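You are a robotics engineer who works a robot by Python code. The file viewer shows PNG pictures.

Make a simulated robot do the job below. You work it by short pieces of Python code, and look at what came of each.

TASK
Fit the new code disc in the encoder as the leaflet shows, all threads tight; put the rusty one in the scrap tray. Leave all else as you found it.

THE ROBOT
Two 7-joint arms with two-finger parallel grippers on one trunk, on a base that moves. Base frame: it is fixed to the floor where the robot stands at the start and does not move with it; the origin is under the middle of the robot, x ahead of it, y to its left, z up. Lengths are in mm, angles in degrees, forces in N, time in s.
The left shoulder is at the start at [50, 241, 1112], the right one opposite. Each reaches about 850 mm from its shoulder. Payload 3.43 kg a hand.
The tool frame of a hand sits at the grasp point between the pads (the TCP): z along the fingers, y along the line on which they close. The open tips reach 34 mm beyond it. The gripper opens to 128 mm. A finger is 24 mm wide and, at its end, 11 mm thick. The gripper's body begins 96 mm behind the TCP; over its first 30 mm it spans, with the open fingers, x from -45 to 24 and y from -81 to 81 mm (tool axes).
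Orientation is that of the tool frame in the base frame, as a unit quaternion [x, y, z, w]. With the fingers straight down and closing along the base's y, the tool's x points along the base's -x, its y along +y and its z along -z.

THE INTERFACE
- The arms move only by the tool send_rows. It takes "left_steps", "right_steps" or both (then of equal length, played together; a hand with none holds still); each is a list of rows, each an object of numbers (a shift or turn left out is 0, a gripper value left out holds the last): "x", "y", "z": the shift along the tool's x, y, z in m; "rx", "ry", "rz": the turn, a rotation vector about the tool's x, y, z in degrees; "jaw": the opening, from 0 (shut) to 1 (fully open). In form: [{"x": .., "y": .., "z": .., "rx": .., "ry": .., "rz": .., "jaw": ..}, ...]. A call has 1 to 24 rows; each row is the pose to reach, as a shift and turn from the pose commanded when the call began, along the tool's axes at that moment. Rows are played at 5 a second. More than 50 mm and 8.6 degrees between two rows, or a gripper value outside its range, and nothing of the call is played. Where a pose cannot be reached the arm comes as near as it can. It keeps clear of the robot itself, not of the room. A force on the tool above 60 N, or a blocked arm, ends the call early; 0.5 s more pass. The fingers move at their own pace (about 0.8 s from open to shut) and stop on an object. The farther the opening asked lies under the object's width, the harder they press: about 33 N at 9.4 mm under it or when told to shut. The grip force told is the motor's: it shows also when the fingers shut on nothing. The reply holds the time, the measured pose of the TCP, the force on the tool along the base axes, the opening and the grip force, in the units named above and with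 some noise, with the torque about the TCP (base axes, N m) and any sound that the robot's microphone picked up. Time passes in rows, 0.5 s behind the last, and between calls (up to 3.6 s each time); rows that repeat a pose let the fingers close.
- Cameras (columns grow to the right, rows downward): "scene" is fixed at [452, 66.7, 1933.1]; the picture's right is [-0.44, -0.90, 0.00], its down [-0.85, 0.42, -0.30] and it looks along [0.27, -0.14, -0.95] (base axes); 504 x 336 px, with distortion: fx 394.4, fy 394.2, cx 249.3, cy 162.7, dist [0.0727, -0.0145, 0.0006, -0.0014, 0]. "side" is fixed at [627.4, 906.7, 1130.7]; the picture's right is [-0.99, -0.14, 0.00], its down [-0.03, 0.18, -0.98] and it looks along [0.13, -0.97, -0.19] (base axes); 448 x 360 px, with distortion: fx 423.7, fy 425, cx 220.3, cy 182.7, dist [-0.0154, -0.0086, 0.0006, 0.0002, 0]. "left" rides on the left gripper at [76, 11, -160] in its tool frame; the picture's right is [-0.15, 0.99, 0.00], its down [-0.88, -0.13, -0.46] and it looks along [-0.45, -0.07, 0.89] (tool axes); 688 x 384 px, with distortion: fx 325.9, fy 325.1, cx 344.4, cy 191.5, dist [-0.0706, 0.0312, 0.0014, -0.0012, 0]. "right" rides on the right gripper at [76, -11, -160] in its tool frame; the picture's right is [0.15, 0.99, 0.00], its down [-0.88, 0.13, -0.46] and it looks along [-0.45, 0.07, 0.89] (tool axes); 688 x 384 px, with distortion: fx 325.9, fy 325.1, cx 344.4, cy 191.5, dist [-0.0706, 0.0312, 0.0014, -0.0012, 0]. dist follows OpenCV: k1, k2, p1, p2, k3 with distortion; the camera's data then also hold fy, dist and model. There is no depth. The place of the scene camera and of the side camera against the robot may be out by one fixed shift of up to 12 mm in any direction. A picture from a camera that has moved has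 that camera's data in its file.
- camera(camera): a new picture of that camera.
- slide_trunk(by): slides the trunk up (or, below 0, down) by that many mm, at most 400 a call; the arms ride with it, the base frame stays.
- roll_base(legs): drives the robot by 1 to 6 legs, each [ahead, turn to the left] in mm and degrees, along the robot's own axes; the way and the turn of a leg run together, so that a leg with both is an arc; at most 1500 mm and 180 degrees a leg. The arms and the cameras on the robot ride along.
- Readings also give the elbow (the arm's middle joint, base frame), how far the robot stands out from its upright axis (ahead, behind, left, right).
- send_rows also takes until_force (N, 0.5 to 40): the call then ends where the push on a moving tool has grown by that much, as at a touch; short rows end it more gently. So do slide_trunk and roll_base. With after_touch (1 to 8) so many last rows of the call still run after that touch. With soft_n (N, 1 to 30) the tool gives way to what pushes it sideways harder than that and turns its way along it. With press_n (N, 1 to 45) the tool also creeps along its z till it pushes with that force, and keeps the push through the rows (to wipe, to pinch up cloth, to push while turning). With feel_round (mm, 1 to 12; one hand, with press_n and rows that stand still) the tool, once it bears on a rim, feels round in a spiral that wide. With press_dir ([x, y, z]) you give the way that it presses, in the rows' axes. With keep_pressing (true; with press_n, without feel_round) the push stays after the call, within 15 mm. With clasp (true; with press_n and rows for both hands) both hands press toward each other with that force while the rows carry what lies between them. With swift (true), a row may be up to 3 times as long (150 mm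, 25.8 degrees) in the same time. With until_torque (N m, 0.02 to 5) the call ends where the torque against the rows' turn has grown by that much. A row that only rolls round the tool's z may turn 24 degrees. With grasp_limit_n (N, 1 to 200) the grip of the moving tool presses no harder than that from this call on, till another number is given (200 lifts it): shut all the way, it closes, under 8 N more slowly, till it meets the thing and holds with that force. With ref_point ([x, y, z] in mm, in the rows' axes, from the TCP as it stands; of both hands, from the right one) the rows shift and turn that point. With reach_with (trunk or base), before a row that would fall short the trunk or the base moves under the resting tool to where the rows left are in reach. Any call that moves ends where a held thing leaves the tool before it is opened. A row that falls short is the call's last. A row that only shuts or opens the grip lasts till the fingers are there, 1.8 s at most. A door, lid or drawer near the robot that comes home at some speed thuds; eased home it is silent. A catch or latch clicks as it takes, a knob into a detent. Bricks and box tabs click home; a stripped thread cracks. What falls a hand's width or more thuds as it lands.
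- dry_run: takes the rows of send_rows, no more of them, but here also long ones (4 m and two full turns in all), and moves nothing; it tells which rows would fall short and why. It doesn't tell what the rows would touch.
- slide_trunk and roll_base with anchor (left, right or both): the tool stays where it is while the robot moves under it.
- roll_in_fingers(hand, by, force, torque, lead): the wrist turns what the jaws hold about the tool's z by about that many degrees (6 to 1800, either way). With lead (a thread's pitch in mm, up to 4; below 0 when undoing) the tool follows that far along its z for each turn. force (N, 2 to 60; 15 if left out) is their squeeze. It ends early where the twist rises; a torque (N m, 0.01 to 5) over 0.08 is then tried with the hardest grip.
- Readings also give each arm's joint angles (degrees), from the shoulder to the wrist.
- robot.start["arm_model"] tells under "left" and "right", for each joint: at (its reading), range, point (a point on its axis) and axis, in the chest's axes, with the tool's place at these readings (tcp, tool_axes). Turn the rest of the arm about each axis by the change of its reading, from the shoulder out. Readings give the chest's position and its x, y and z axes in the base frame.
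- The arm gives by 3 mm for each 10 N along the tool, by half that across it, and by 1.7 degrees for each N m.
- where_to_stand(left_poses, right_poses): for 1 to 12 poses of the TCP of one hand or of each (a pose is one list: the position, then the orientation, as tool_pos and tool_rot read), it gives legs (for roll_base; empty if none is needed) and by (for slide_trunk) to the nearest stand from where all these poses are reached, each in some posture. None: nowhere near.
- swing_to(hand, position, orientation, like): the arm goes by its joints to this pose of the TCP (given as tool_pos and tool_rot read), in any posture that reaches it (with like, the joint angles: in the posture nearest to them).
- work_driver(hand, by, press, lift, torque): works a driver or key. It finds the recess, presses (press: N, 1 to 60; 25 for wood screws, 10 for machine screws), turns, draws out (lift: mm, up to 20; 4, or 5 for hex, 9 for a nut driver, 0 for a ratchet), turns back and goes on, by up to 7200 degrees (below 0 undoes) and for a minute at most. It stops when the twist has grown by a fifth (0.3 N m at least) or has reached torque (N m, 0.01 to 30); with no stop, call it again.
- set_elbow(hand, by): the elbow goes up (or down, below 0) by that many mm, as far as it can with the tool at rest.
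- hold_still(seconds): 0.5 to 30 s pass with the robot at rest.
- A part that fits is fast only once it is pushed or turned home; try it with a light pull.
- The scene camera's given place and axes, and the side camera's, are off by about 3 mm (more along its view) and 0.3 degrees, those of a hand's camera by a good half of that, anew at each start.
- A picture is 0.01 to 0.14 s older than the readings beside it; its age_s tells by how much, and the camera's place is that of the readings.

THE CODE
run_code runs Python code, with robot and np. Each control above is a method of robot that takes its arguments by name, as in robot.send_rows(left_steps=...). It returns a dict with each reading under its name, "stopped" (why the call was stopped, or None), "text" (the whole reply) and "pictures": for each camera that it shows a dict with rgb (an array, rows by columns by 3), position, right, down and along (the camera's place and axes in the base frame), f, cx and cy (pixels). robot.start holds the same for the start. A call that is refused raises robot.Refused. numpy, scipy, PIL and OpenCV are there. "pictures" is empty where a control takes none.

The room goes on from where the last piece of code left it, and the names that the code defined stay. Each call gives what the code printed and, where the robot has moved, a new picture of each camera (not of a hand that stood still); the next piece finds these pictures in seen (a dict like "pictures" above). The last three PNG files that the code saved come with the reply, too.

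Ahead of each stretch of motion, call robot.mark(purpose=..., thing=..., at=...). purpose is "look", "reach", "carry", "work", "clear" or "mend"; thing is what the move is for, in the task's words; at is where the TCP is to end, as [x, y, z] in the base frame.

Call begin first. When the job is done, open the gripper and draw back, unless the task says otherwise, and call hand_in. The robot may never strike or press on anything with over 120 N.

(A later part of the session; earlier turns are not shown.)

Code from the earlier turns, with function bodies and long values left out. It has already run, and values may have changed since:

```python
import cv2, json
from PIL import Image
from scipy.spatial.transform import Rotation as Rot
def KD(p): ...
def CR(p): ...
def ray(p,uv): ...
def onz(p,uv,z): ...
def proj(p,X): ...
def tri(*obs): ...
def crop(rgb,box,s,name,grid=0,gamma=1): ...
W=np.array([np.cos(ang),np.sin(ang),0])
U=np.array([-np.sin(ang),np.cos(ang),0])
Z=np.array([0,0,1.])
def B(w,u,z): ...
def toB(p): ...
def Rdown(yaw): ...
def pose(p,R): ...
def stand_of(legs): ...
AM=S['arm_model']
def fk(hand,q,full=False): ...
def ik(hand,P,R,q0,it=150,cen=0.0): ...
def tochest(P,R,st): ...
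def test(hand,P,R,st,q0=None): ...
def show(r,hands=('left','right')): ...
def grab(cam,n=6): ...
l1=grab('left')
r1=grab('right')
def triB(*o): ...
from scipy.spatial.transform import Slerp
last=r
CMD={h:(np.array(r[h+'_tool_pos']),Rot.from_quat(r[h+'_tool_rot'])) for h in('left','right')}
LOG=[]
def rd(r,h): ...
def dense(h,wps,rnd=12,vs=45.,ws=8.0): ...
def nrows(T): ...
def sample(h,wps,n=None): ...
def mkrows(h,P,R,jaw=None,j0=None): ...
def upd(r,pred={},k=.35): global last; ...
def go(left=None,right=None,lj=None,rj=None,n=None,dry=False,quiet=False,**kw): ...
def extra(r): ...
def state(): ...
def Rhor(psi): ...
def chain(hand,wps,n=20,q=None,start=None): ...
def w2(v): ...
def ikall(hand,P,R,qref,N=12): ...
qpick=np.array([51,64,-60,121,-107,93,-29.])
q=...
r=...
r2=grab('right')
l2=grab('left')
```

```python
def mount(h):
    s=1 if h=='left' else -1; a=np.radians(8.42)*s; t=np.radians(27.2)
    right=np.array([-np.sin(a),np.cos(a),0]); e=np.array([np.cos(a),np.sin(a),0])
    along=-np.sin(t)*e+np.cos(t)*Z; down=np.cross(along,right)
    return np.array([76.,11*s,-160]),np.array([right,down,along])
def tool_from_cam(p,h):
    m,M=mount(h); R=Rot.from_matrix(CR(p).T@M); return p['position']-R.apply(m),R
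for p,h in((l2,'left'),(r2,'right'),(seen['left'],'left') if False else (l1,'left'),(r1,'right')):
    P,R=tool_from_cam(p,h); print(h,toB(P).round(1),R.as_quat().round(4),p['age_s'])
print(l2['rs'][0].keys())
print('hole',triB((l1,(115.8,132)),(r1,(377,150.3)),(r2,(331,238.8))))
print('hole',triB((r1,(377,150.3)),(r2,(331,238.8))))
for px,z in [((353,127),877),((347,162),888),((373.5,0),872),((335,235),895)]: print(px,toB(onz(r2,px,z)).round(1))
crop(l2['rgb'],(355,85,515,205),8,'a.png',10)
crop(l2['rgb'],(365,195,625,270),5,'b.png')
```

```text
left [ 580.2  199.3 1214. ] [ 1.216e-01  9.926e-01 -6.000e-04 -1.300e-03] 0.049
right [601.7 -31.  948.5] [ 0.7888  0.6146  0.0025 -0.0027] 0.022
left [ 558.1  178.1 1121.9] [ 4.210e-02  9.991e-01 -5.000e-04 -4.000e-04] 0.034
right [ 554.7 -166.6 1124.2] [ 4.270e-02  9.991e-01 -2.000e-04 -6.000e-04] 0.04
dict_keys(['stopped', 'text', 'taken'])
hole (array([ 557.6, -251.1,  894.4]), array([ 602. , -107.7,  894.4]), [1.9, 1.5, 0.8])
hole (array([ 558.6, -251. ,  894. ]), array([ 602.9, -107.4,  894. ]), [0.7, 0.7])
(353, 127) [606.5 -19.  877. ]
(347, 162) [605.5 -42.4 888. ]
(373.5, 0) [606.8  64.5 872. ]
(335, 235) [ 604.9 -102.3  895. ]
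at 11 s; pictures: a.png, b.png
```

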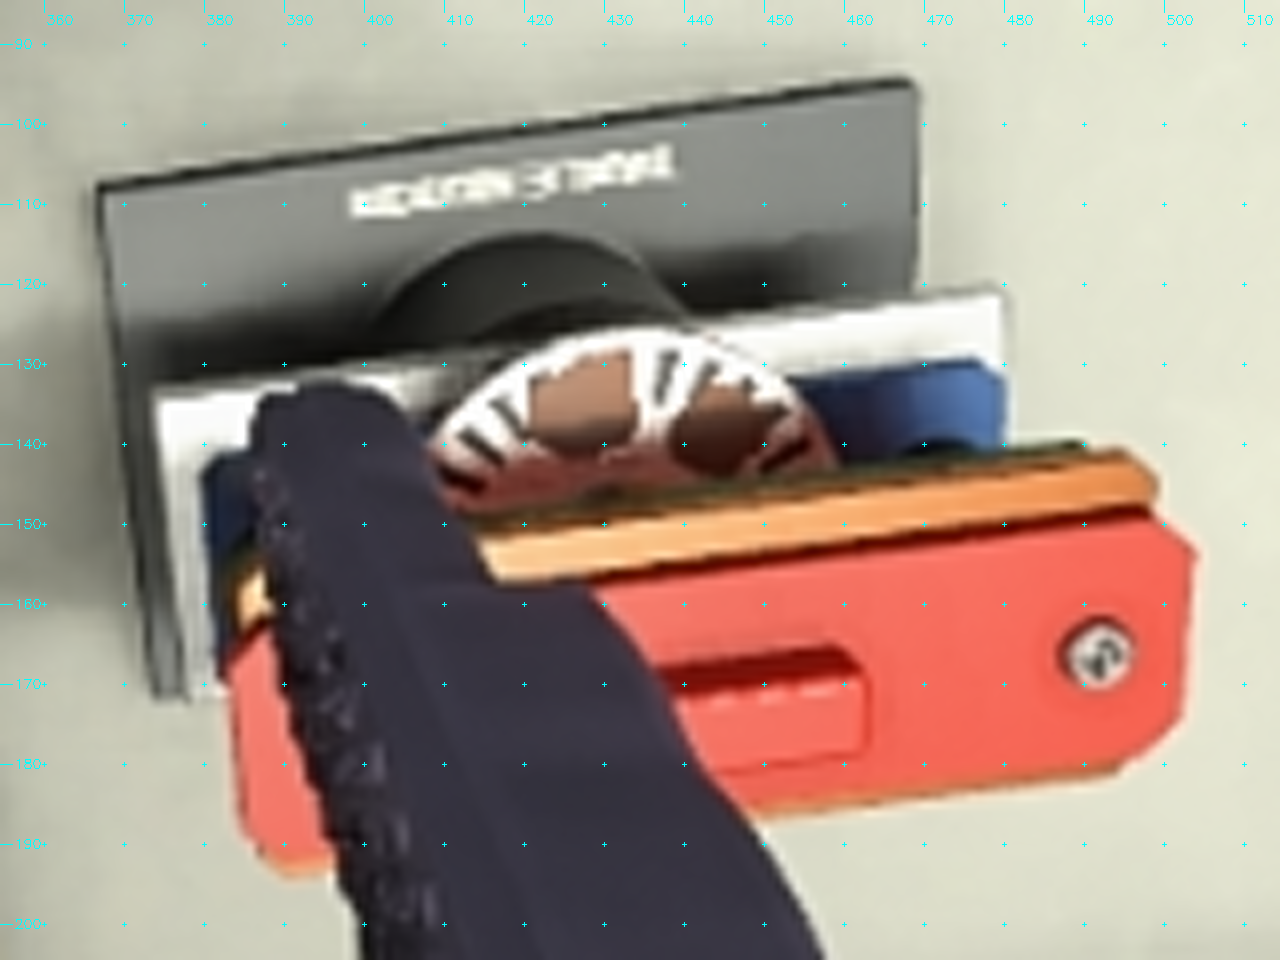

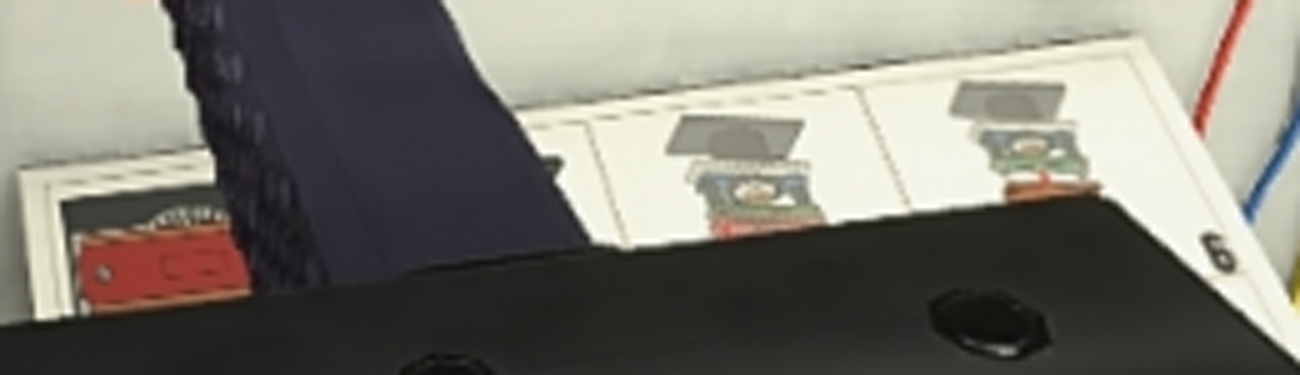

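```python
Pc,Rc=tool_from_cam(r2,'right')
d=B(606,-34.5,902)-Pc
tg=CMD['right'][0]+d
def hold_rows(h,jaw,n=1): return [dict(jaw=float(jaw/128.)) for i in range(n)]
def gojaw(h,wps,jaw,pre=None,nj=1,quiet=False,**kw):
    # move, then shut/open in the same call
    P,R=sample(h,wps); rows=mkrows(h,P,R,pre)
    for i in range(nj):
        rr=dict(rows[-1]); rr['jaw']=float(jaw/128.); rows.append(rr)
    r=robot.send_rows(**{h+'_steps':rows},**kw); upd(r,{h:(P[-1],R[len(P)-1])})
    if not quiet: show(r,(h,)); extra(r); print('  err',toB(rd(r,h)[0]-P[-1]).round(1))
    return r
r=gojaw('right',[(tg+[0,0,20],Rdown(-104.1),.5),(tg,Rdown(-104.1),.25)],0)
r3=grab('right',4)
print(toB(tool_from_cam(r3,'right')[0]).round(1))
crop(r3['rgb'],(240,0,460,280),4,'a.png',10)
```

```text
t 12.6 stopped: None
right pos [582.0, -182.0, 904.3] B [608.8 -34.7 904.3] rot [0.788, 0.616, 0.0, -0.001] F [0.0, 0.0, 0.7] T [-0.05, 0.02, -0.02] gap 26.5 grip 32.8 q [50.1, 63.6, -58.7, 119.4, -107.0, 93.4, -30.5]
  >> right joints allow a turn about the tool's z of: [210.0, -140.0]
  err [0.2 0.3 0.7]
[607.2 -34.8 904.2]
at 13 s; pictures: scene, right, side, a.png
```

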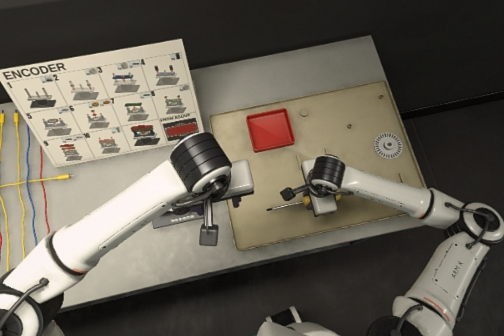

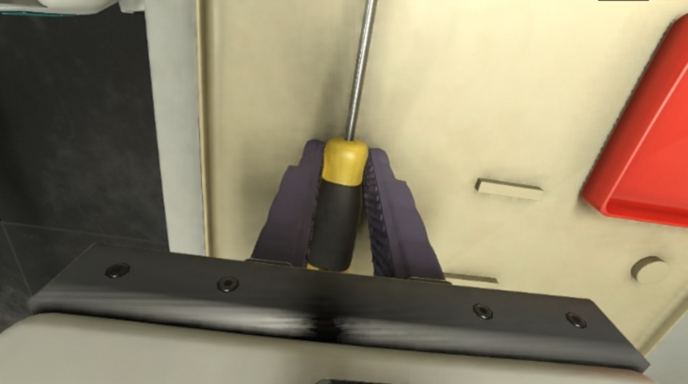

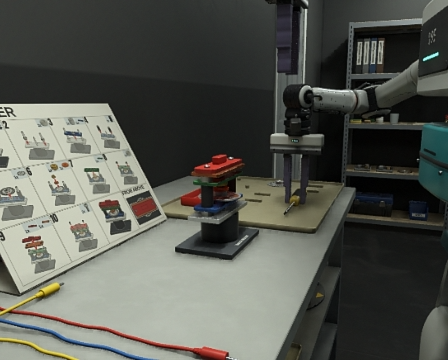

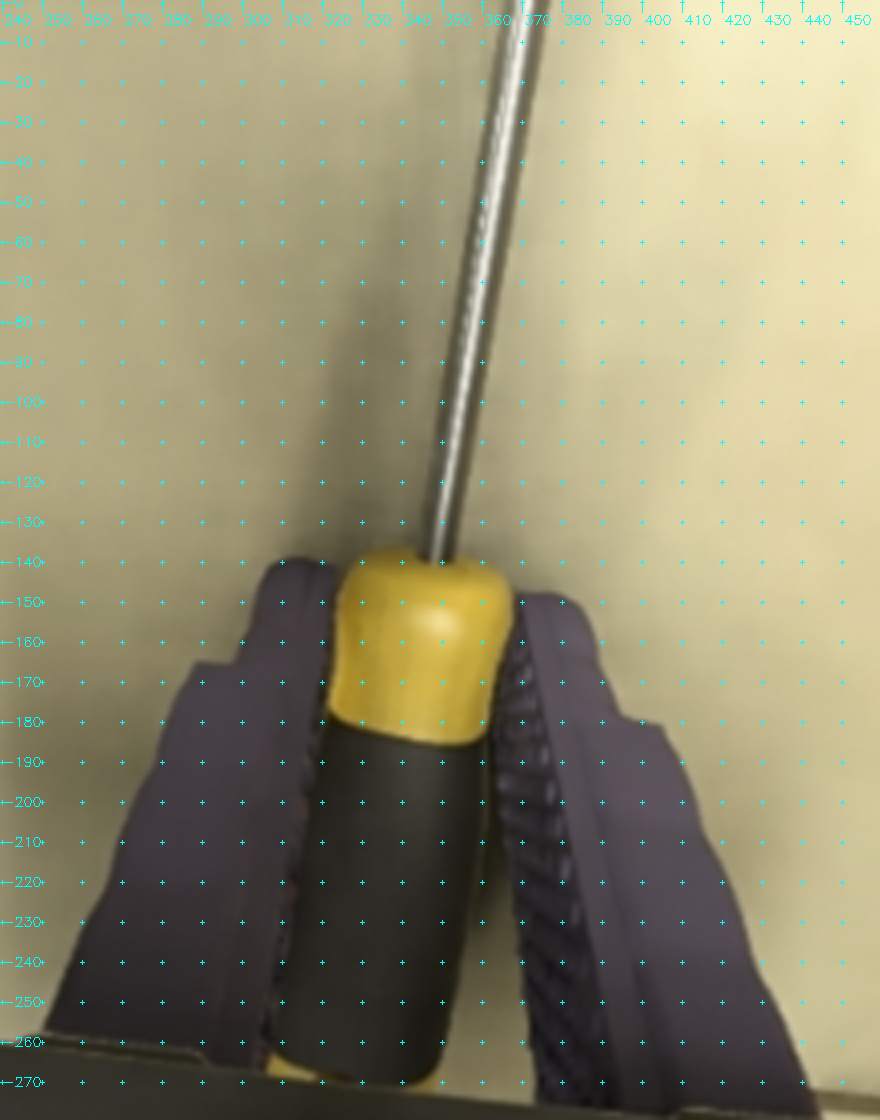

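```python
DRV_PICK=(CMD['right'][0].copy(),CMD['right'][1])
def jpath(hand,q0,q1,n):
    c,hh=state(); Rh=Rot.from_euler('z',hh,degrees=True); out=[]
    for s in np.linspace(0,1,n+1)[1:]:
        p,R=fk(hand,q0+(q1-q0)*s); out.append((Rh.apply(p)+c,Rh*Rot.from_matrix(R)))
    return out
RH=Rhor(75.9)*Rot.from_euler('y',2.6,degrees=True)
PH=B(580,200,1070)-RH.apply([0,0,27])
Pl=B(600,-30,985)
q0=ik('right',*tochest(Pl,CMD['right'][1],state()),last['right_joint angles'])[0]
q1=ik('right',*tochest(PH,RH,state()),[56,68,-81,120,2,30,63])[0]
print(q0.round(0),q1.round(0))
jp=jpath('right',q0,q1,10)
for P,R in jp:
    print(toB(P).round(0),'tip',toB(P+R.apply([116,0,32])).round(0),'end',toB(P+R.apply([-90,0,23])).round(0),'cam',toB(P+R.apply([95,-11,-160])).round(0))
wps=[(Pl,CMD['right'][1])]+jp[:-1]+[(PH,RH)]
print(dense('right',wps)[0][-1])
```

```text
[ 59.  64. -53. 123. -97. 104. -26.] [ 59.  72. -83. 121.  -1.  31.  67.]
[569.   5. 976.] tip [582. 123. 960.] end [553. -80. 942.] cam [ 594.   75. 1147.]
[539.  38. 977.] tip [570. 154. 971.] end [503. -38. 937.] cam [ 603.   81. 1146.]
[513.  70. 986.] tip [564. 179. 983.] end [456.   6. 950.] cam [ 616.   81. 1141.]
[ 494.   98. 1003.] tip [564. 196. 992.] end [419.  50. 978.] cam [ 629.   77. 1130.]
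[ 485.  123. 1023.] tip [568. 207. 998.] end [ 398.   92. 1017.] cam [ 640.   68. 1112.]
[ 487.  145. 1045.] tip [574. 212. 997.] end [ 397.  130. 1063.] cam [ 645.   57. 1088.]
[ 499.  161. 1063.] tip [580. 213. 991.] end [ 417.  162. 1108.] cam [ 644.   44. 1060.]
[ 520.  171. 1076.] tip [583. 210. 980.] end [ 458.  186. 1143.] cam [ 634.   30. 1031.]
[ 549.  175. 1079.] tip [583. 205. 968.] end [ 515.  199. 1162.] cam [ 616.   18. 1004.]
[ 580.  173. 1071.] tip [580. 200. 954.] end [ 580.  200. 1160.] cam [591.   9. 984.]
25.108423562342562
at 13 s; pictures: none, as the robot has not moved
```

```python
R0=CMD['right'][1]; P0=CMD['right'][0]
rv=(R0.inv()*RH).as_rotvec(); ang=np.linalg.norm(rv); ax=rv/ang
mid=jp[4][1]
alts=[(ax,ang),(-ax,2*np.pi-ang)]
ax,ang=min(alts,key=lambda a:((R0*Rot.from_rotvec(a[0]*a[1]/2)).inv()*mid).magnitude())
print(np.degrees(ang))
wt=np.r_[0.1,.7,np.ones(21),.6]; s=np.cumsum(wt)/wt.sum(); print('step',np.degrees(ang)/wt.sum())
Rs=Rot.concatenate([R0*Rot.from_rotvec(ax*ang*x) for x in s])
i=np.arange(1,25)/24
Ps=np.array([P0+(PH-P0)*np.array([x,x,0])+Z*(PH[2]-P0[2])*(1-(1-y)**2.5) for x,y in zip(s,i)])
q=np.array(last['right_joint angles'])
for k in range(24):
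    q,e,a=ik('right',*tochest(Ps[k],Rs[k],state()),q,60)
    if k%3==2: print(k,q.round(0),round(e,1),toB(Ps[k]).round(0),'tip',toB(Ps[k]+Rs[k].apply([116,0,32])).round(0),'end',toB(Ps[k]+Rs[k].apply([-90,0,23])).round(0),'elb',toB(w2(fk('right',q,True)[2][3])).round(0))
rows=mkrows('right',Ps,Rs)
print(robot.dry_run(right_steps=rows)['text'])
```

```text
180.01138355272744
step 8.036222480032475
2 [ 57.  57. -56. 112. -95. 106. -20.] 0.0 [606. -18. 951.] tip [622.  96. 918.] end [ 586. -106.  930.] elb [ 472. -260. 1129.]
5 [ 63.  50. -56.  98. -79. 114.  -2.] 0.0 [603.  10. 990.] tip [641. 116. 948.] end [552. -68. 979.] elb [ 504. -229. 1132.]
8 [ 67.  47. -59.  87. -64. 114.  15.] 0.0 [ 599.   37. 1020.] tip [654. 129. 965.] end [ 527.  -21. 1027.] elb [ 517. -216. 1138.]
11 [ 64.  47. -58.  83. -51. 109.  33.] 0.0 [ 595.   65. 1042.] tip [656. 139. 969.] end [ 514.   31. 1071.] elb [ 513. -216. 1129.]
14 [ 59.  51. -57.  85. -40.  98.  49.] 0.0 [ 591.   93. 1057.] tip [649. 149. 967.] end [ 515.   83. 1110.] elb [ 494. -234. 1118.]
17 [ 51.  57. -56.  95. -31.  80.  63.] 0.0 [ 587.  121. 1066.] tip [631. 161. 961.] end [ 530.  131. 1138.] elb [ 462. -261. 1111.]
20 [ 43.  64. -56. 108. -24.  56.  74.] 0.0 [ 583.  149. 1070.] tip [605. 179. 956.] end [ 554.  172. 1155.] elb [ 427. -288. 1116.]
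23 [ 37.  69. -58. 121. -19.  33.  82.] 0.0 [ 580.  173. 1071.] tip [580. 200. 954.] end [ 580.  200. 1160.] elb [ 405. -303. 1123.]
right hand would fall short: row 24 (row 24: the arm would meet the other arm; short by 3.0 mm and 205.0 degrees; another posture of the arm reaches the last pose; with reach_with the robot looks for a place from which the rows are in reach)
at 13 s; pictures: scene, side
```

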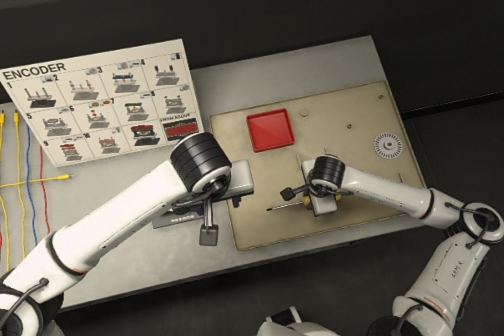

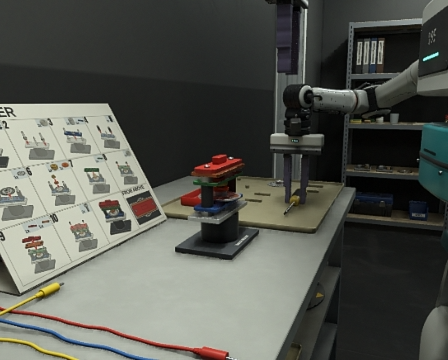

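```python
Ps=np.array([P0+(PH-P0)*np.array([x,x,0])-W*50*np.sin(np.pi*x)+Z*((PH[2]-P0[2]-35)*(1-(1-x)**1.5)+35*min(1,y*8)) for x,y in zip(s,i)])
q=np.array(last['right_joint angles'])
for k in range(24):
    q,e,a=ik('right',*tochest(Ps[k],Rs[k],state()),q,60)
    if k%3==2: print(k,q.round(0),round(e,1),toB(Ps[k]).round(0),'tip',toB(Ps[k]+Rs[k].apply([116,0,32])).round(0),'end',toB(Ps[k]+Rs[k].apply([-90,0,23])).round(0))
rows=mkrows('right',Ps,Rs)
for row,x in zip(rows,s):
    v=np.degrees(ax*min(ang*x,np.radians(179.9))); row['rx'],row['ry'],row['rz']=map(float,v)
print(robot.dry_run(right_steps=rows)['text'])
```

```text
code19:2: RuntimeWarning: invalid value encountered in scalar power
  Ps=np.array([P0+(PH-P0)*np.array([x,x,0])-W*50*np.sin(np.pi*x)+Z*((PH[2]-P0[2]-35)*(1-(1-x)**1.5)+35*min(1,y*8)) for x,y in zip(s,i)])
2 [ 57.  58. -55. 115. -94. 106. -18.] 0.0 [594. -18. 954.] tip [609.  96. 921.] end [ 574. -106.  933.]
5 [ 58.  53. -54. 106. -79. 112.   1.] 0.0 [571.  10. 979.] tip [610. 116. 938.] end [521. -68. 968.]
8 [ 57.  51. -53.  99. -65. 111.  20.] 0.0 [ 554.   37. 1002.] tip [609. 129. 947.] end [ 482.  -21. 1009.]
11 [ 54.  52. -52.  96. -53. 105.  36.] 0.0 [ 545.   65. 1022.] tip [607. 139. 950.] end [ 464.   31. 1052.]
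14 [ 49.  55. -51.  97. -42.  93.  51.] 0.0 [ 544.   93. 1040.] tip [602. 149. 950.] end [ 469.   83. 1093.]
17 [ 42.  60. -50. 103. -34.  76.  64.] 0.0 [ 552.  121. 1055.] tip [595. 161. 950.] end [ 495.  131. 1127.]
20 [ 35.  65. -50. 112. -27.  55.  75.] 0.0 [ 565.  149. 1066.] tip [588. 179. 951.] end [ 537.  172. 1151.]
numpy/linalg/_linalg.py:2431: RuntimeWarning: invalid value encountered in det
  r = _umath_linalg.det(a, signature=signature)
Traceback (most recent call last):
  File "code19", line 5, in <module>
    q,e,a=ik('right',*tochest(Ps[k],Rs[k],state()),q,60)
          ~~^^^^^^^^^^^^^^^^^^^^^^^^^^^^^^^^^^^^^^^^^^^^
  File "code7", line 17, in ik
    e=np.r_[(P-p)/300,Rot.from_matrix(R@r.T).as_rotvec()]
                      ~~~~~~~~~~~~~~~^^^^^^^
numpy.linalg.LinAlgError: SVD did not converge
at 13 s; pictures: none, as the robot has not moved
```

```python
s=np.clip(s,0,1)
Ps=np.array([P0+(PH-P0)*np.array([x,x,0])-W*50*np.sin(np.pi*x)+Z*((PH[2]-P0[2]-35)*(1-(1-x)**1.5)+35*min(1,y*8)) for x,y in zip(s,i)])
rows=mkrows('right',Ps,Rs)
for row,x in zip(rows,s):
    v=np.degrees(ax*min(ang*x,np.radians(179.9))); row['rx'],row['ry'],row['rz']=map(float,v)
HO_PATH=(Ps.copy(),Rs)
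t=robot.dry_run(right_steps=rows)['text']; print(t)
if 'short' not in t:
    robot.mark(purpose='carry',thing='screwdriver',at=PH.tolist())
    r=robot.send_rows(right_steps=rows); upd(r,{'right':(PH,RH)}); show(r); extra(r)
    r4=grab('right');l4=grab('left');sd4=grab('side');sc4=grab('scene')
    crop(l4['rgb'],(270,60,430,260),5,'a.png',10)
    crop(sd4['rgb'],(230,0,370,230),5,'b.png',10)
```

```text
every row is in reach
t 17.9 stopped: None
left pos [612.2, 50.9, 1214.2] B [ 581.4  198.5 1214.2] rot [0.122, 0.993, -0.001, 0.0] F [0.0, -0.4, -1.1] T [0.01, 0.02, -0.01] gap 56.1 grip 0.1 q [119.0, 0.6, -83.2, 75.0, -63.0, 103.3, -109.7]
right pos [604.7, 26.4, 1070.5] B [ 580.1  172.9 1070.5] rot [-0.445, 0.57, 0.425, 0.544] F [1.0, -0.2, -1.0] T [-0.02, 0.04, 0.0] gap 26.5 grip 33.2 q [43.8, 70.1, -65.7, 120.5, -13.0, 32.4, 76.9]
  >> right joints allow a turn about the tool's z of: [140.0, -290.0]
at 18 s; pictures: scene, right, side, a.png, b.png
```

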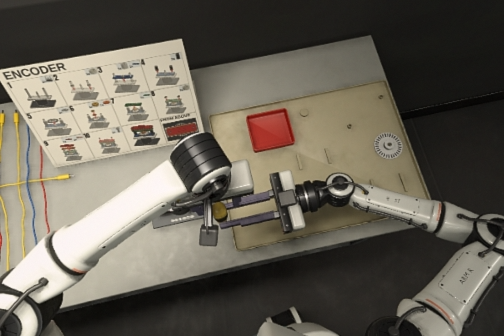

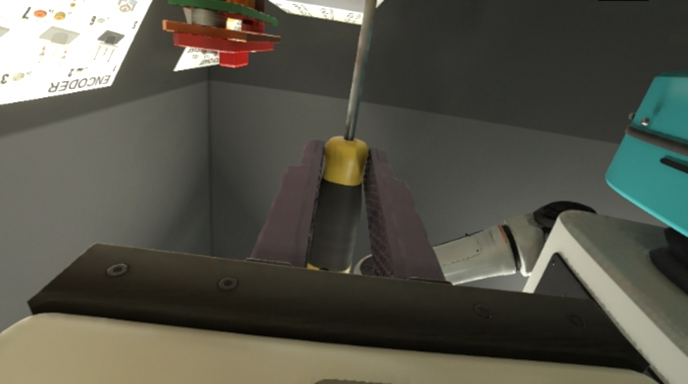

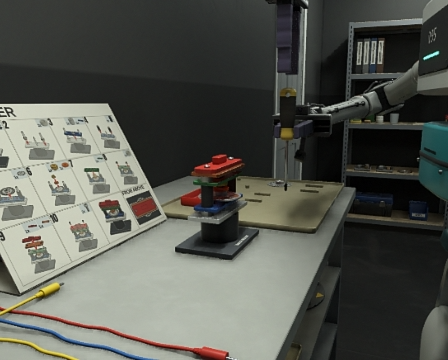

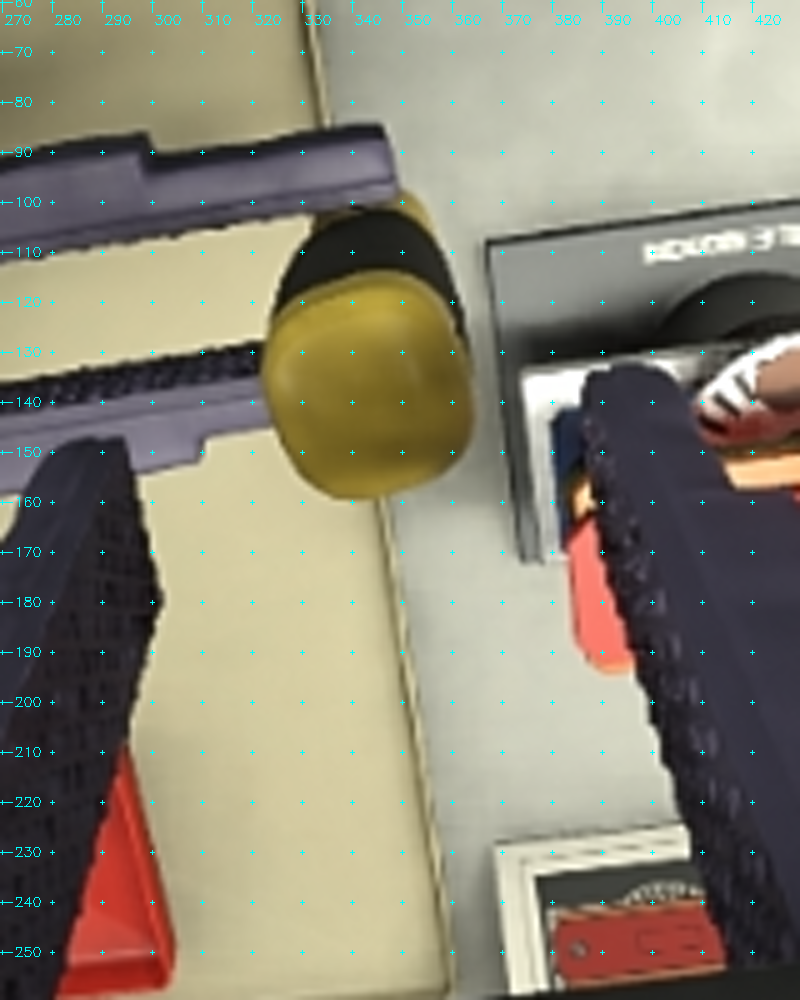

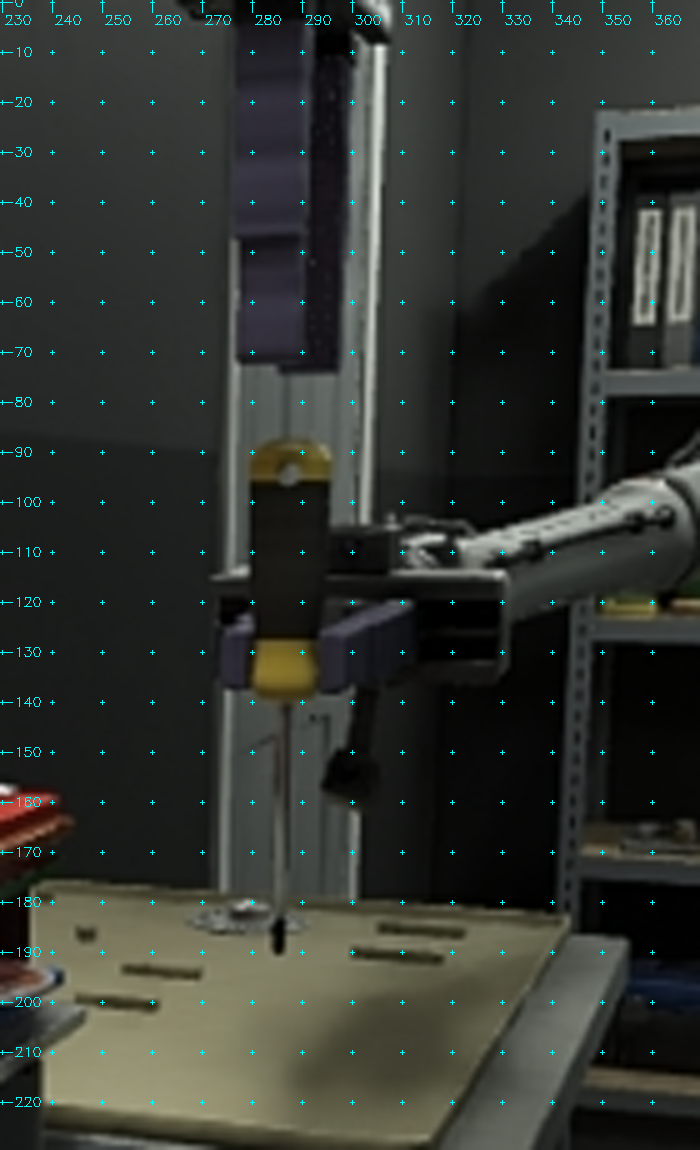

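```python
def ov(p,box,s,name,curves,gamma=1,grid=10):
    crop(p['rgb'],box,s,name,grid,gamma); a=np.array(Image.open(name)).copy()
    cols=[(255,0,255),(0,255,0),(255,128,0),(0,128,255),(255,255,255),(255,0,0)]
    for i,c in enumerate(curves):
        uv=(proj(p,c)-box[:2]+.5)*s
        if len(uv)==1: cv2.drawMarker(a,tuple(map(int,uv[0])),cols[i%6],cv2.MARKER_CROSS,12,1)
        else: cv2.polylines(a,[np.round(uv*16).astype('int32')],False,cols[i%6],1,cv2.LINE_AA,4)
    Image.fromarray(a).save(name)
def circ(c,rad,R=None,e=2):
    t=np.linspace(0,2*np.pi,73); v=np.c_[np.sign(np.cos(t))*abs(np.cos(t))**(2/e),np.sign(np.sin(t))*abs(np.sin(t))**(2/e),0*t]*rad
    return np.array(c)+(R.apply(v) if R is not None else v[:,:1]*W+v[:,1:2]*U)
Pl_,Rl_=tool_from_cam(l4,'left'); print(toB(Pl_),toB(tool_from_cam(r4,'right')[0]))
tips=[Pl_+Rl_.apply([[12,y,34],[-12,y,34]]) for y in(-29,29)]
ov(l4,(270,60,430,200),7,'a.png',[circ(B(580,200,1146),15,e=3),circ(B(580,200,1155),12,e=3),circ(B(580,200,1060),12.8,e=3)]+tips)
for v in (87.5,127.5,139.5,190):
    o,d=ray(sd4,(np.interp(v,[87,190],[287.8,285.2]),v)); t=(200+6.6-o@U)/(d@U); print(v,toB(o+d*t).round(1))
for uv in [(286.7,73)]:
    o,d=ray(sd4,uv); t=(200+6.6-o@U)/(d@U); print('lfingers',toB(o+d*t).round(1))
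crop(r4['rgb'][::-1,::-1],(388,264,688,384),5,'b.png',gamma=1.6)
```

```text
[ 580.20113793  199.16689233 1213.70868301] [ 580.46331328  172.73108446 1070.15669315]
87.5 [ 578.8  206.6 1159.5]
127.5 [ 578.6  206.6 1082.9]
139.5 [ 578.5  206.6 1059.4]
190 [578.2 206.6 958. ]
lfingers [ 581.7  206.6 1186.8]
at 18 s; pictures: a.png, b.png
```

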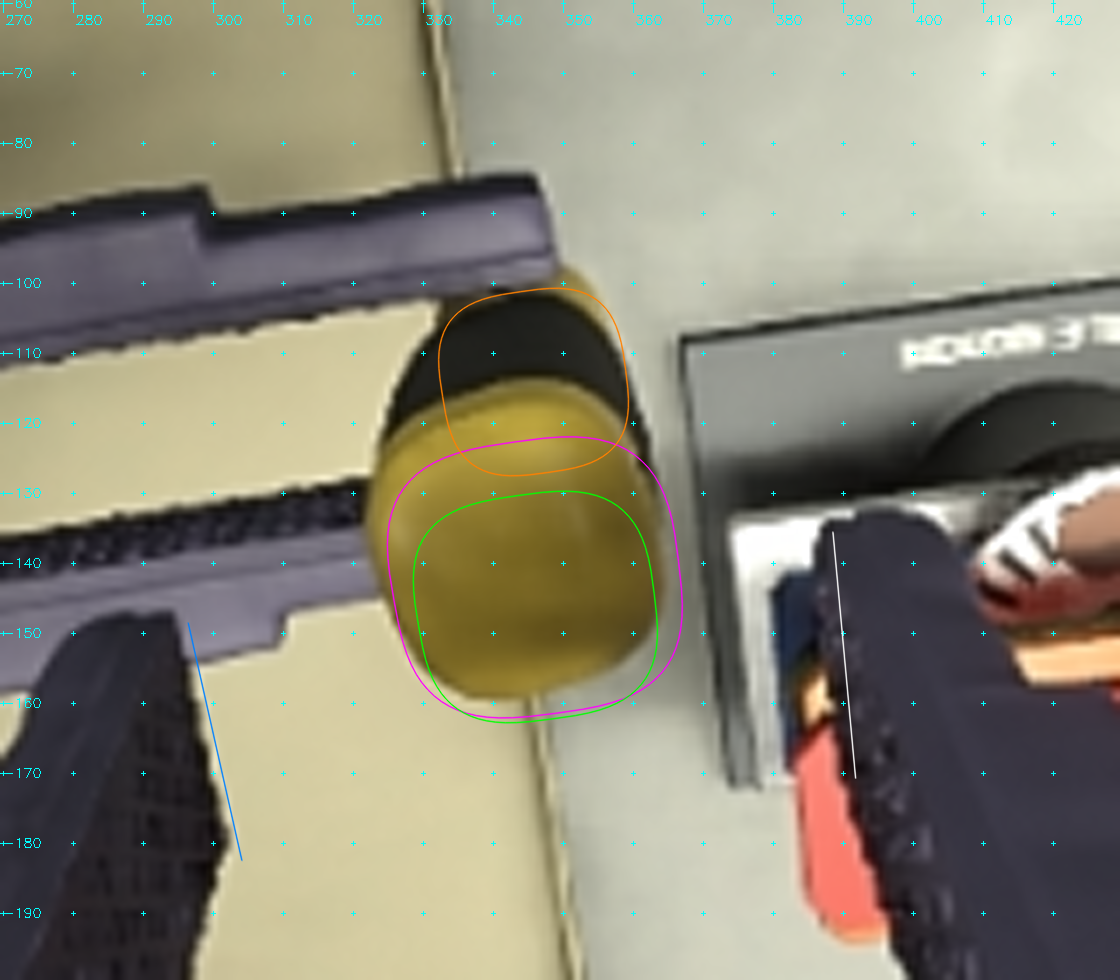

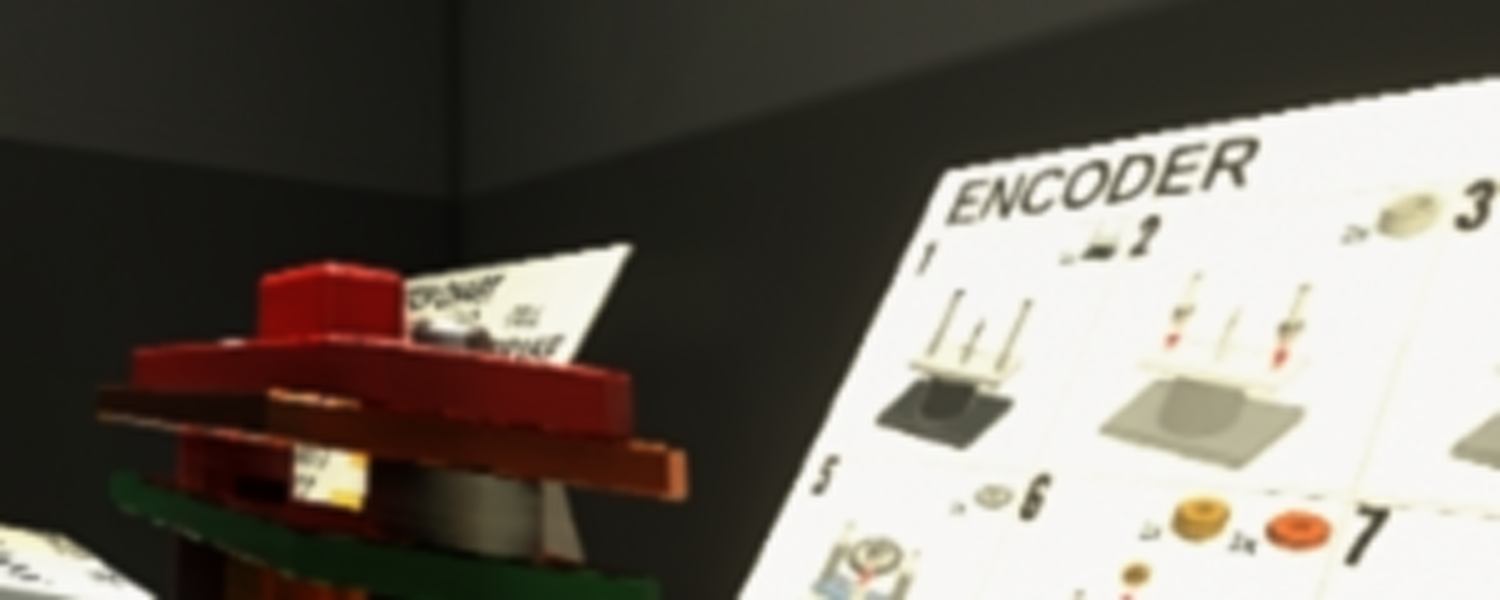

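```python
tg=CMD['left'][0]+B(579,199.7,1120.5)-(Pl_+rd(last,'left')[0])/2
wp=[(tg+Z*40,Rdown(-14.1),.6),(tg,Rdown(-14.1),.35)]
t=go(left=wp,dry=True)['text']
if 'short' not in t:
    robot.mark(purpose='reach',thing='screwdriver',at=tg.tolist())
    r=gojaw('left',wp,0); show(r,('right',))
    l5=grab('left',4);sd5=grab('side',4);r5=grab('right',4)
    crop(l5['rgb'],(270,0,430,280),4,'a.png',10)
    crop(sd5['rgb'],(230,0,370,230),5,'b.png',10)
```

```text
rows 6 every row is in reach
t 20.1 stopped: None
left pos [610.4, 51.3, 1120.4] B [ 579.5  198.5 1120.4] rot [0.122, 0.993, -0.001, -0.001] F [0.0, 0.3, 0.5] T [0.01, 0.0, 0.0] gap 28.6 grip 32.8 q [111.4, 3.4, -89.2, 86.7, -68.7, 93.1, -105.1]
  >> left joints allow a turn about the tool's z of: [70.0, -310.0]
  err [ 0.3 -1.3 -0.6]
t 20.1 stopped: None
right pos [604.6, 26.4, 1070.8] B [ 580.   172.9 1070.8] rot [-0.447, 0.569, 0.425, 0.544] F [-0.5, -0.7, 0.3] T [-0.08, -0.02, -0.01] gap 26.5 grip 33.0 q [44.0, 70.1, -65.7, 120.6, -13.1, 32.5, 77.0]
at 20 s; pictures: scene, left, side, a.png, b.png
```

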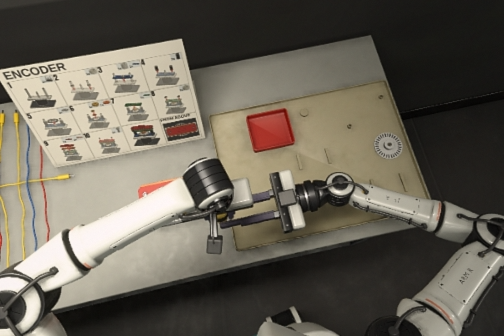

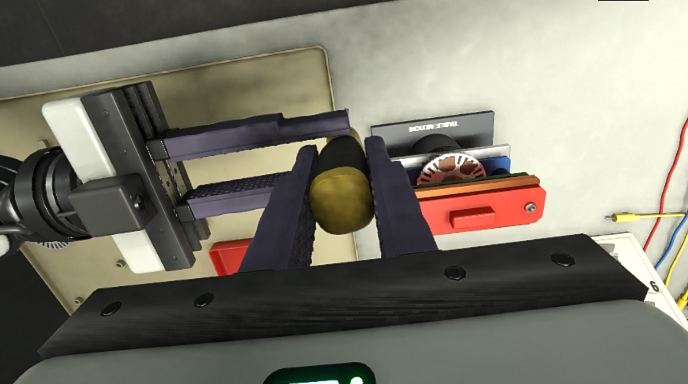

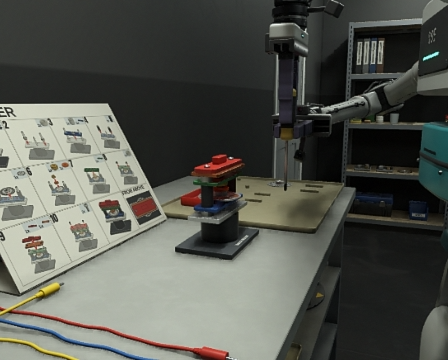

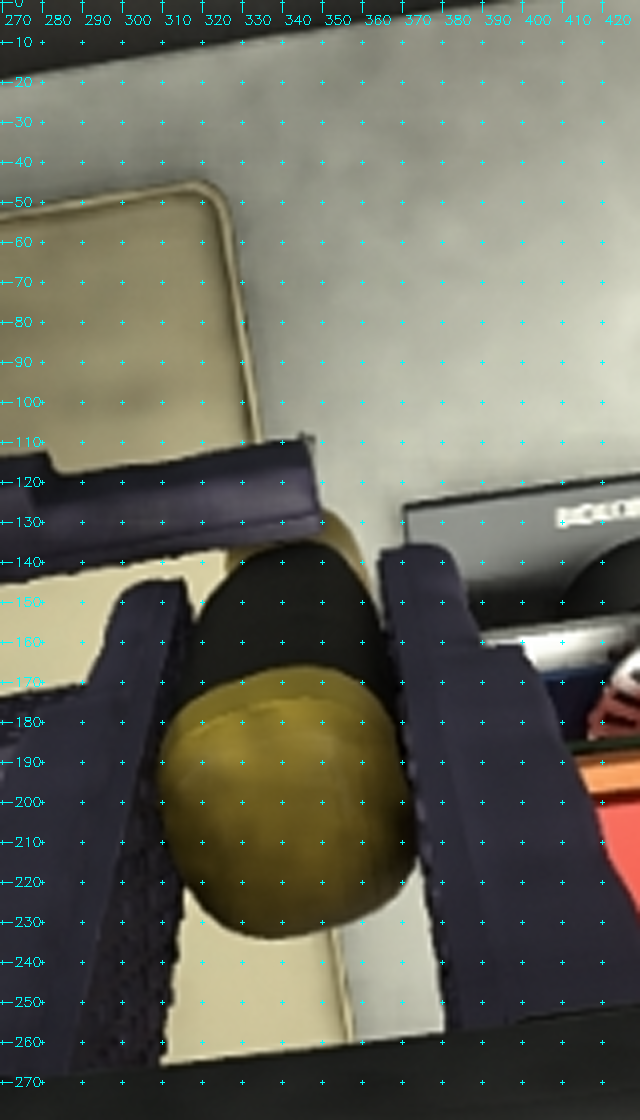

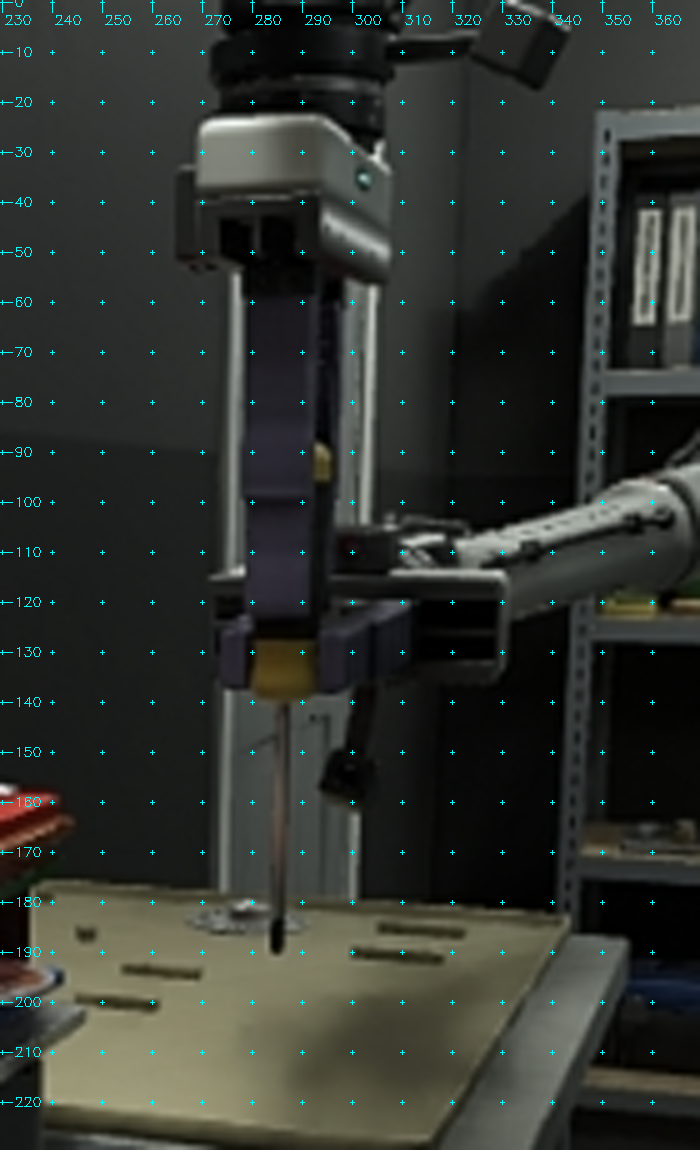

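```python
HO_L=(CMD['left'][0].copy(),CMD['left'][1]); HO_R=(CMD['right'][0].copy(),CMD['right'][1])
COR={'left':np.array([1.3,1.1,0.]),'right':np.array([0.1,-0.3,0.])}
def fx(p,h):
    p=dict(p); p['position']=np.array(p['position'])+CR(p).T@COR[h]; return p
print('R',triB((fx(l1,'left'),(410.7,246.3)),(fx(r1,'right'),(634.3,326.5))))
for p,uv in((l1,(410.7,246.3)),(l2,(492.2,166.8))): print(toB(onz(fx(p,'left'),uv,1018.5)).round(1))
def Rtilt(psi,phi): return Rhor(psi)*Rot.from_euler('y',phi,degrees=True)
def camat(h,P,R):
    m,M=mount(h); p=dict(l1); p['position']=P+R.apply(m); A=R.apply(M); p['right'],p['down'],p['along']=A; return p
PR=B(590,95,1080); RR=Rtilt(62,22)
print(proj(camat('right',PR,RR),[B(680,247,1020),B(680,363,1020)]))
def seq(h,parts):
    # parts: ('j',jaw) | ('w',n) | ('m',wps,jaw,n)
    sv=CMD[h]; Ps=[];Rs=[];J=[]
    for pt in parts:
        if pt[0]=='m':
            P,R=sample(h,pt[1],pt[3] if len(pt)>3 else None)
            for i in range(len(P)): Ps.append(P[i]);Rs.append(R[i]);J.append(pt[2] if len(pt)>2 else None)
            CMD[h]=(P[-1],R[len(P)-1])
        else:
            for i in range(pt[1] if pt[0]=='w' else 1): Ps.append(CMD[h][0]);Rs.append(CMD[h][1]);J.append(pt[1] if pt[0]=='j' else None)
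    end=CMD[h]; CMD[h]=sv
    rows=mkrows(h,Ps,Rs)
    for row,j in zip(rows,J):
        if j is not None: row['jaw']=float(np.clip(j/128.,0,1))
    return rows,end
def play(left=None,right=None,dry=False,quiet=False,**kw):
    args={};pred={}
    for h,p in(('left',left),('right',right)):
        if p: args[h+'_steps'],pred[h]=seq(h,p)
    n=max(len(v) for v in args.values())
    for v in args.values():
        while len(v)<n: v.append({k:x for k,x in v[-1].items()})
    if dry:
        r=robot.dry_run(**args); print('rows',n,r['text']); return 'short' not in r['text']
    r=robot.send_rows(**args,**kw); upd(r,pred)
    if not quiet:
        show(r,tuple(pred)); extra(r)
        for h in pred: print('  err',h,toB(rd(r,h)[0]-pred[h][0]).round(1),np.degrees((rd(r,h)[1]*pred[h][1].inv()).as_rotvec()).round(2))
    return r
RL=Rdown(-14.1); TL=169.
A=dict(right=[('j',48),('m',[(HO_R[0]-U*35,HO_R[1],.8),(PR,RR)],None,8)],
       left=[('w',4),('m',[(B(590,204,1200),RL),(B(630,223,1018.5+TL+22),RL),(B(680,247,1018.5+TL+10),RL,.6)],None,8)])
if play(**A,dry=True):
    robot.mark(purpose='reach',thing='right cover screw',at=B(680,247,1018.5+TL+10).tolist())
    r=play(**A)
    l6=grab('left');r6=grab('right');sd6=grab('side')
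    crop(l6['rgb'],(310,80,390,160),12,'a.png',10)
    crop(sd6['rgb'],(190,120,260,180),14,'b.png',10)
```

```text
R (array([ 719.9,   74.5, 1017.7]), array([ 680.1,  247.6, 1017.7]), [0.7, 0.7])
[ 678.6  247.3 1018.5]
[ 678.1  364.8 1018.5]
[[294.70629793 108.51865526]
 [322.56274871 124.27211625]]
rows 12 every row is in reach
t 23.4 stopped: None
left pos [719.9, 75.6, 1196.8] B [ 679.8  248.7 1196.8] rot [0.122, 0.993, -0.001, -0.001] F [0.1, -0.3, -0.9] T [0.03, 0.05, -0.02] gap 28.6 grip 33.1 q [114.2, -1.7, -87.3, 54.1, -70.9, 105.3, -130.2]
right pos [596.7, -52.1, 1080.6] B [ 591.4   94.8 1080.6] rot [-0.426, 0.711, 0.288, 0.479] F [-0.3, -0.1, 0.6] T [-0.02, 0.04, 0.0] gap 47.9 grip 0.0 q [52.1, 90.3, -63.7, 133.0, -41.1, 26.4, 117.0]
  >> left joints allow a turn about the tool's z of: [40.0, -320.0]
  >> right joints allow a turn about the tool's z of: [50.0, -290.0]
  err left [-0.2  1.7 -0.7] [-0.1   0.13  0.09]
  err right [ 1.4 -0.2  0.6] [ 0.03  0.08 -0.09]
at 23 s; pictures: scene, right, left, side, a.png, b.png
```

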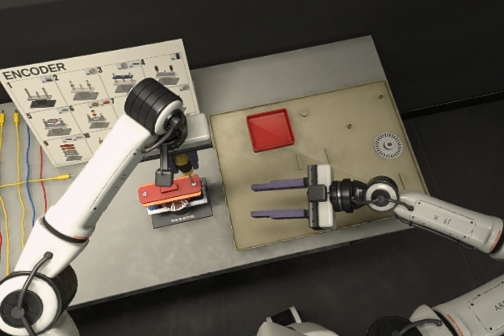

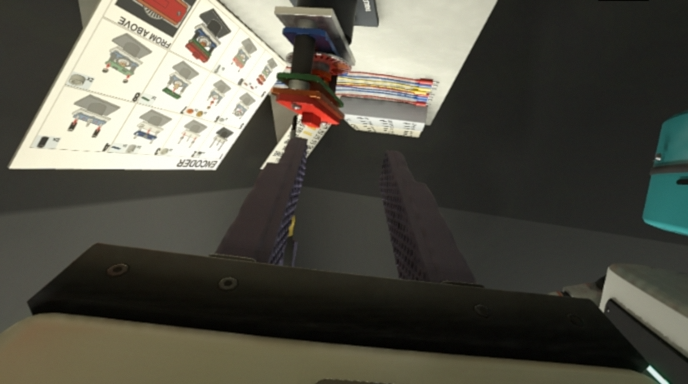

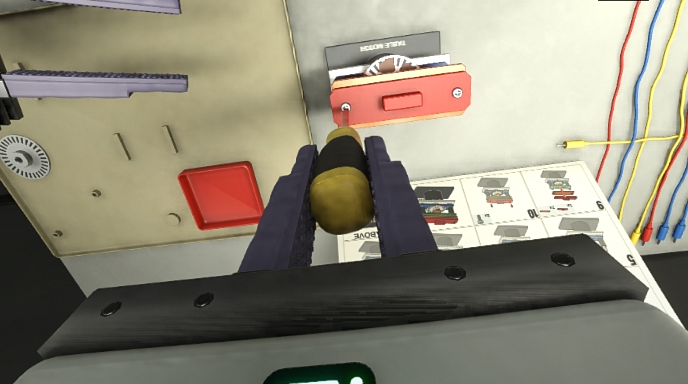

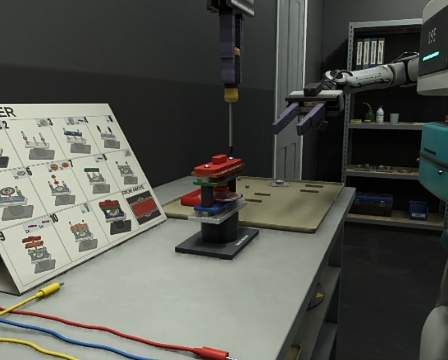

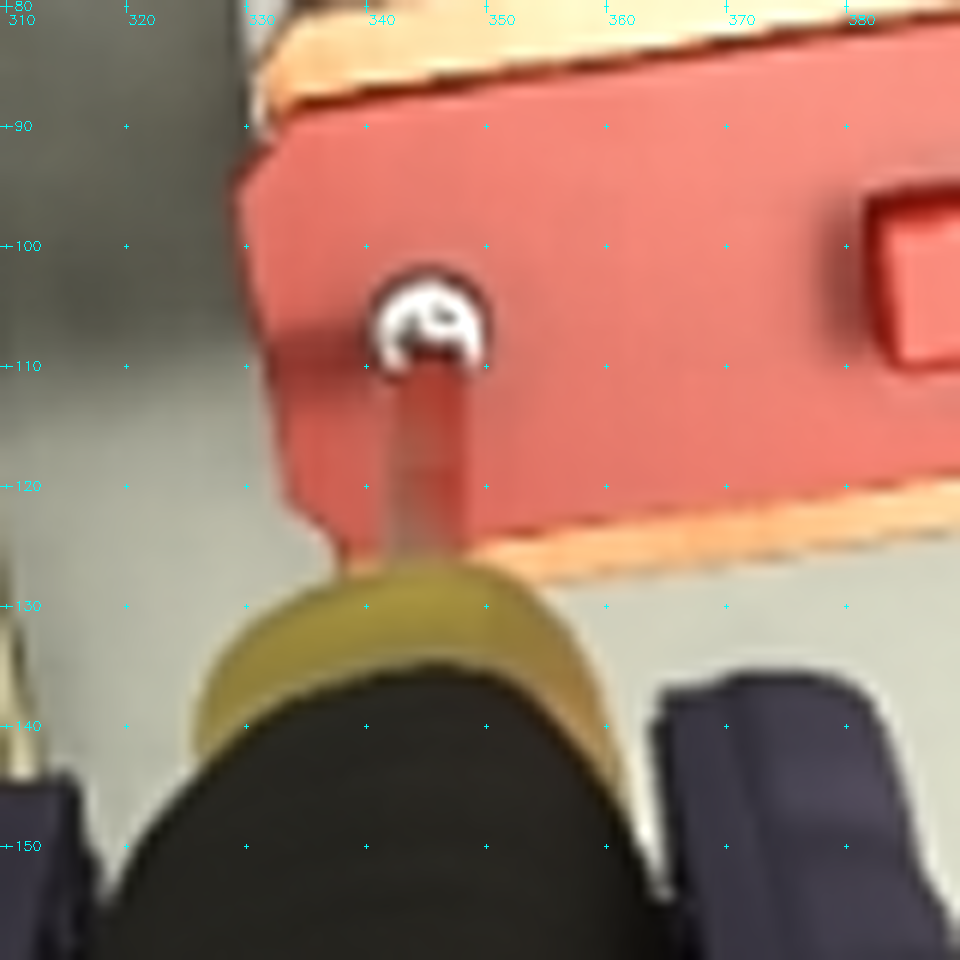

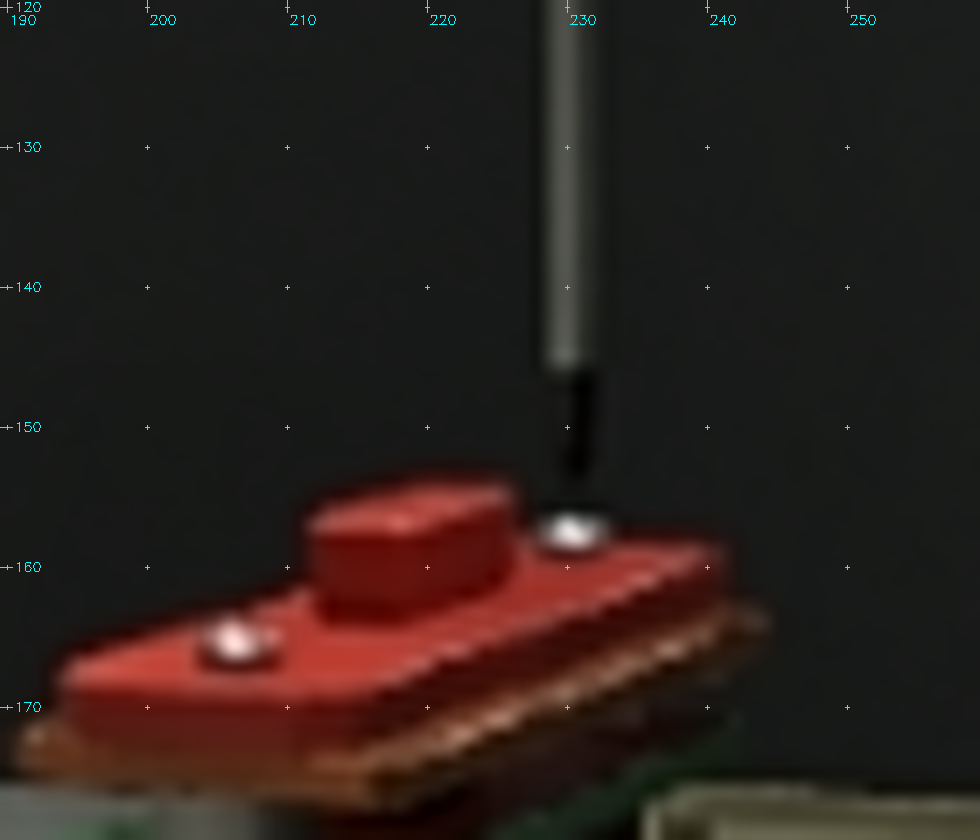

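```python
sh=np.array([-4.5,-5.5,-7.5])
LBR=np.array([877.3,-3.2,872.1])+sh; LBL=np.array([980.3,401.1,870.8])+sh; LTR=np.array([1022.1,-41.8,1131.9])+sh
def rect(p,name,gamma=1,s=3.2,box=(0,1,0,1)):
    nx=int(417*s*(box[1]-box[0])); ny=int(300*s*(box[3]-box[2]))
    a,b=np.meshgrid(np.linspace(box[0],box[1],nx),np.linspace(box[2],box[3],ny))
    X=LBL+(LBR-LBL)*a[...,None]+(LTR-LBR)*(1-b[...,None])
    uv=proj(p,X.reshape(-1,3)).reshape(ny,nx,2).astype('float32')
    im=cv2.remap(p['rgb'].astype('float32'),uv[...,0],uv[...,1],cv2.INTER_CUBIC)
    Image.fromarray((255*(np.clip(im,0,255)/255)**gamma).astype('uint8')).save(name)
rect(r6,'a.png',1.4); rect(l6,'b.png',1.6,4,(0,1,.4,1))
crop(r6['rgb'][::-1,::-1],(688-370,384-150,688-260,384),8,'c.png')
```

```text
at 23 s; pictures: a.png, b.png, c.png
```

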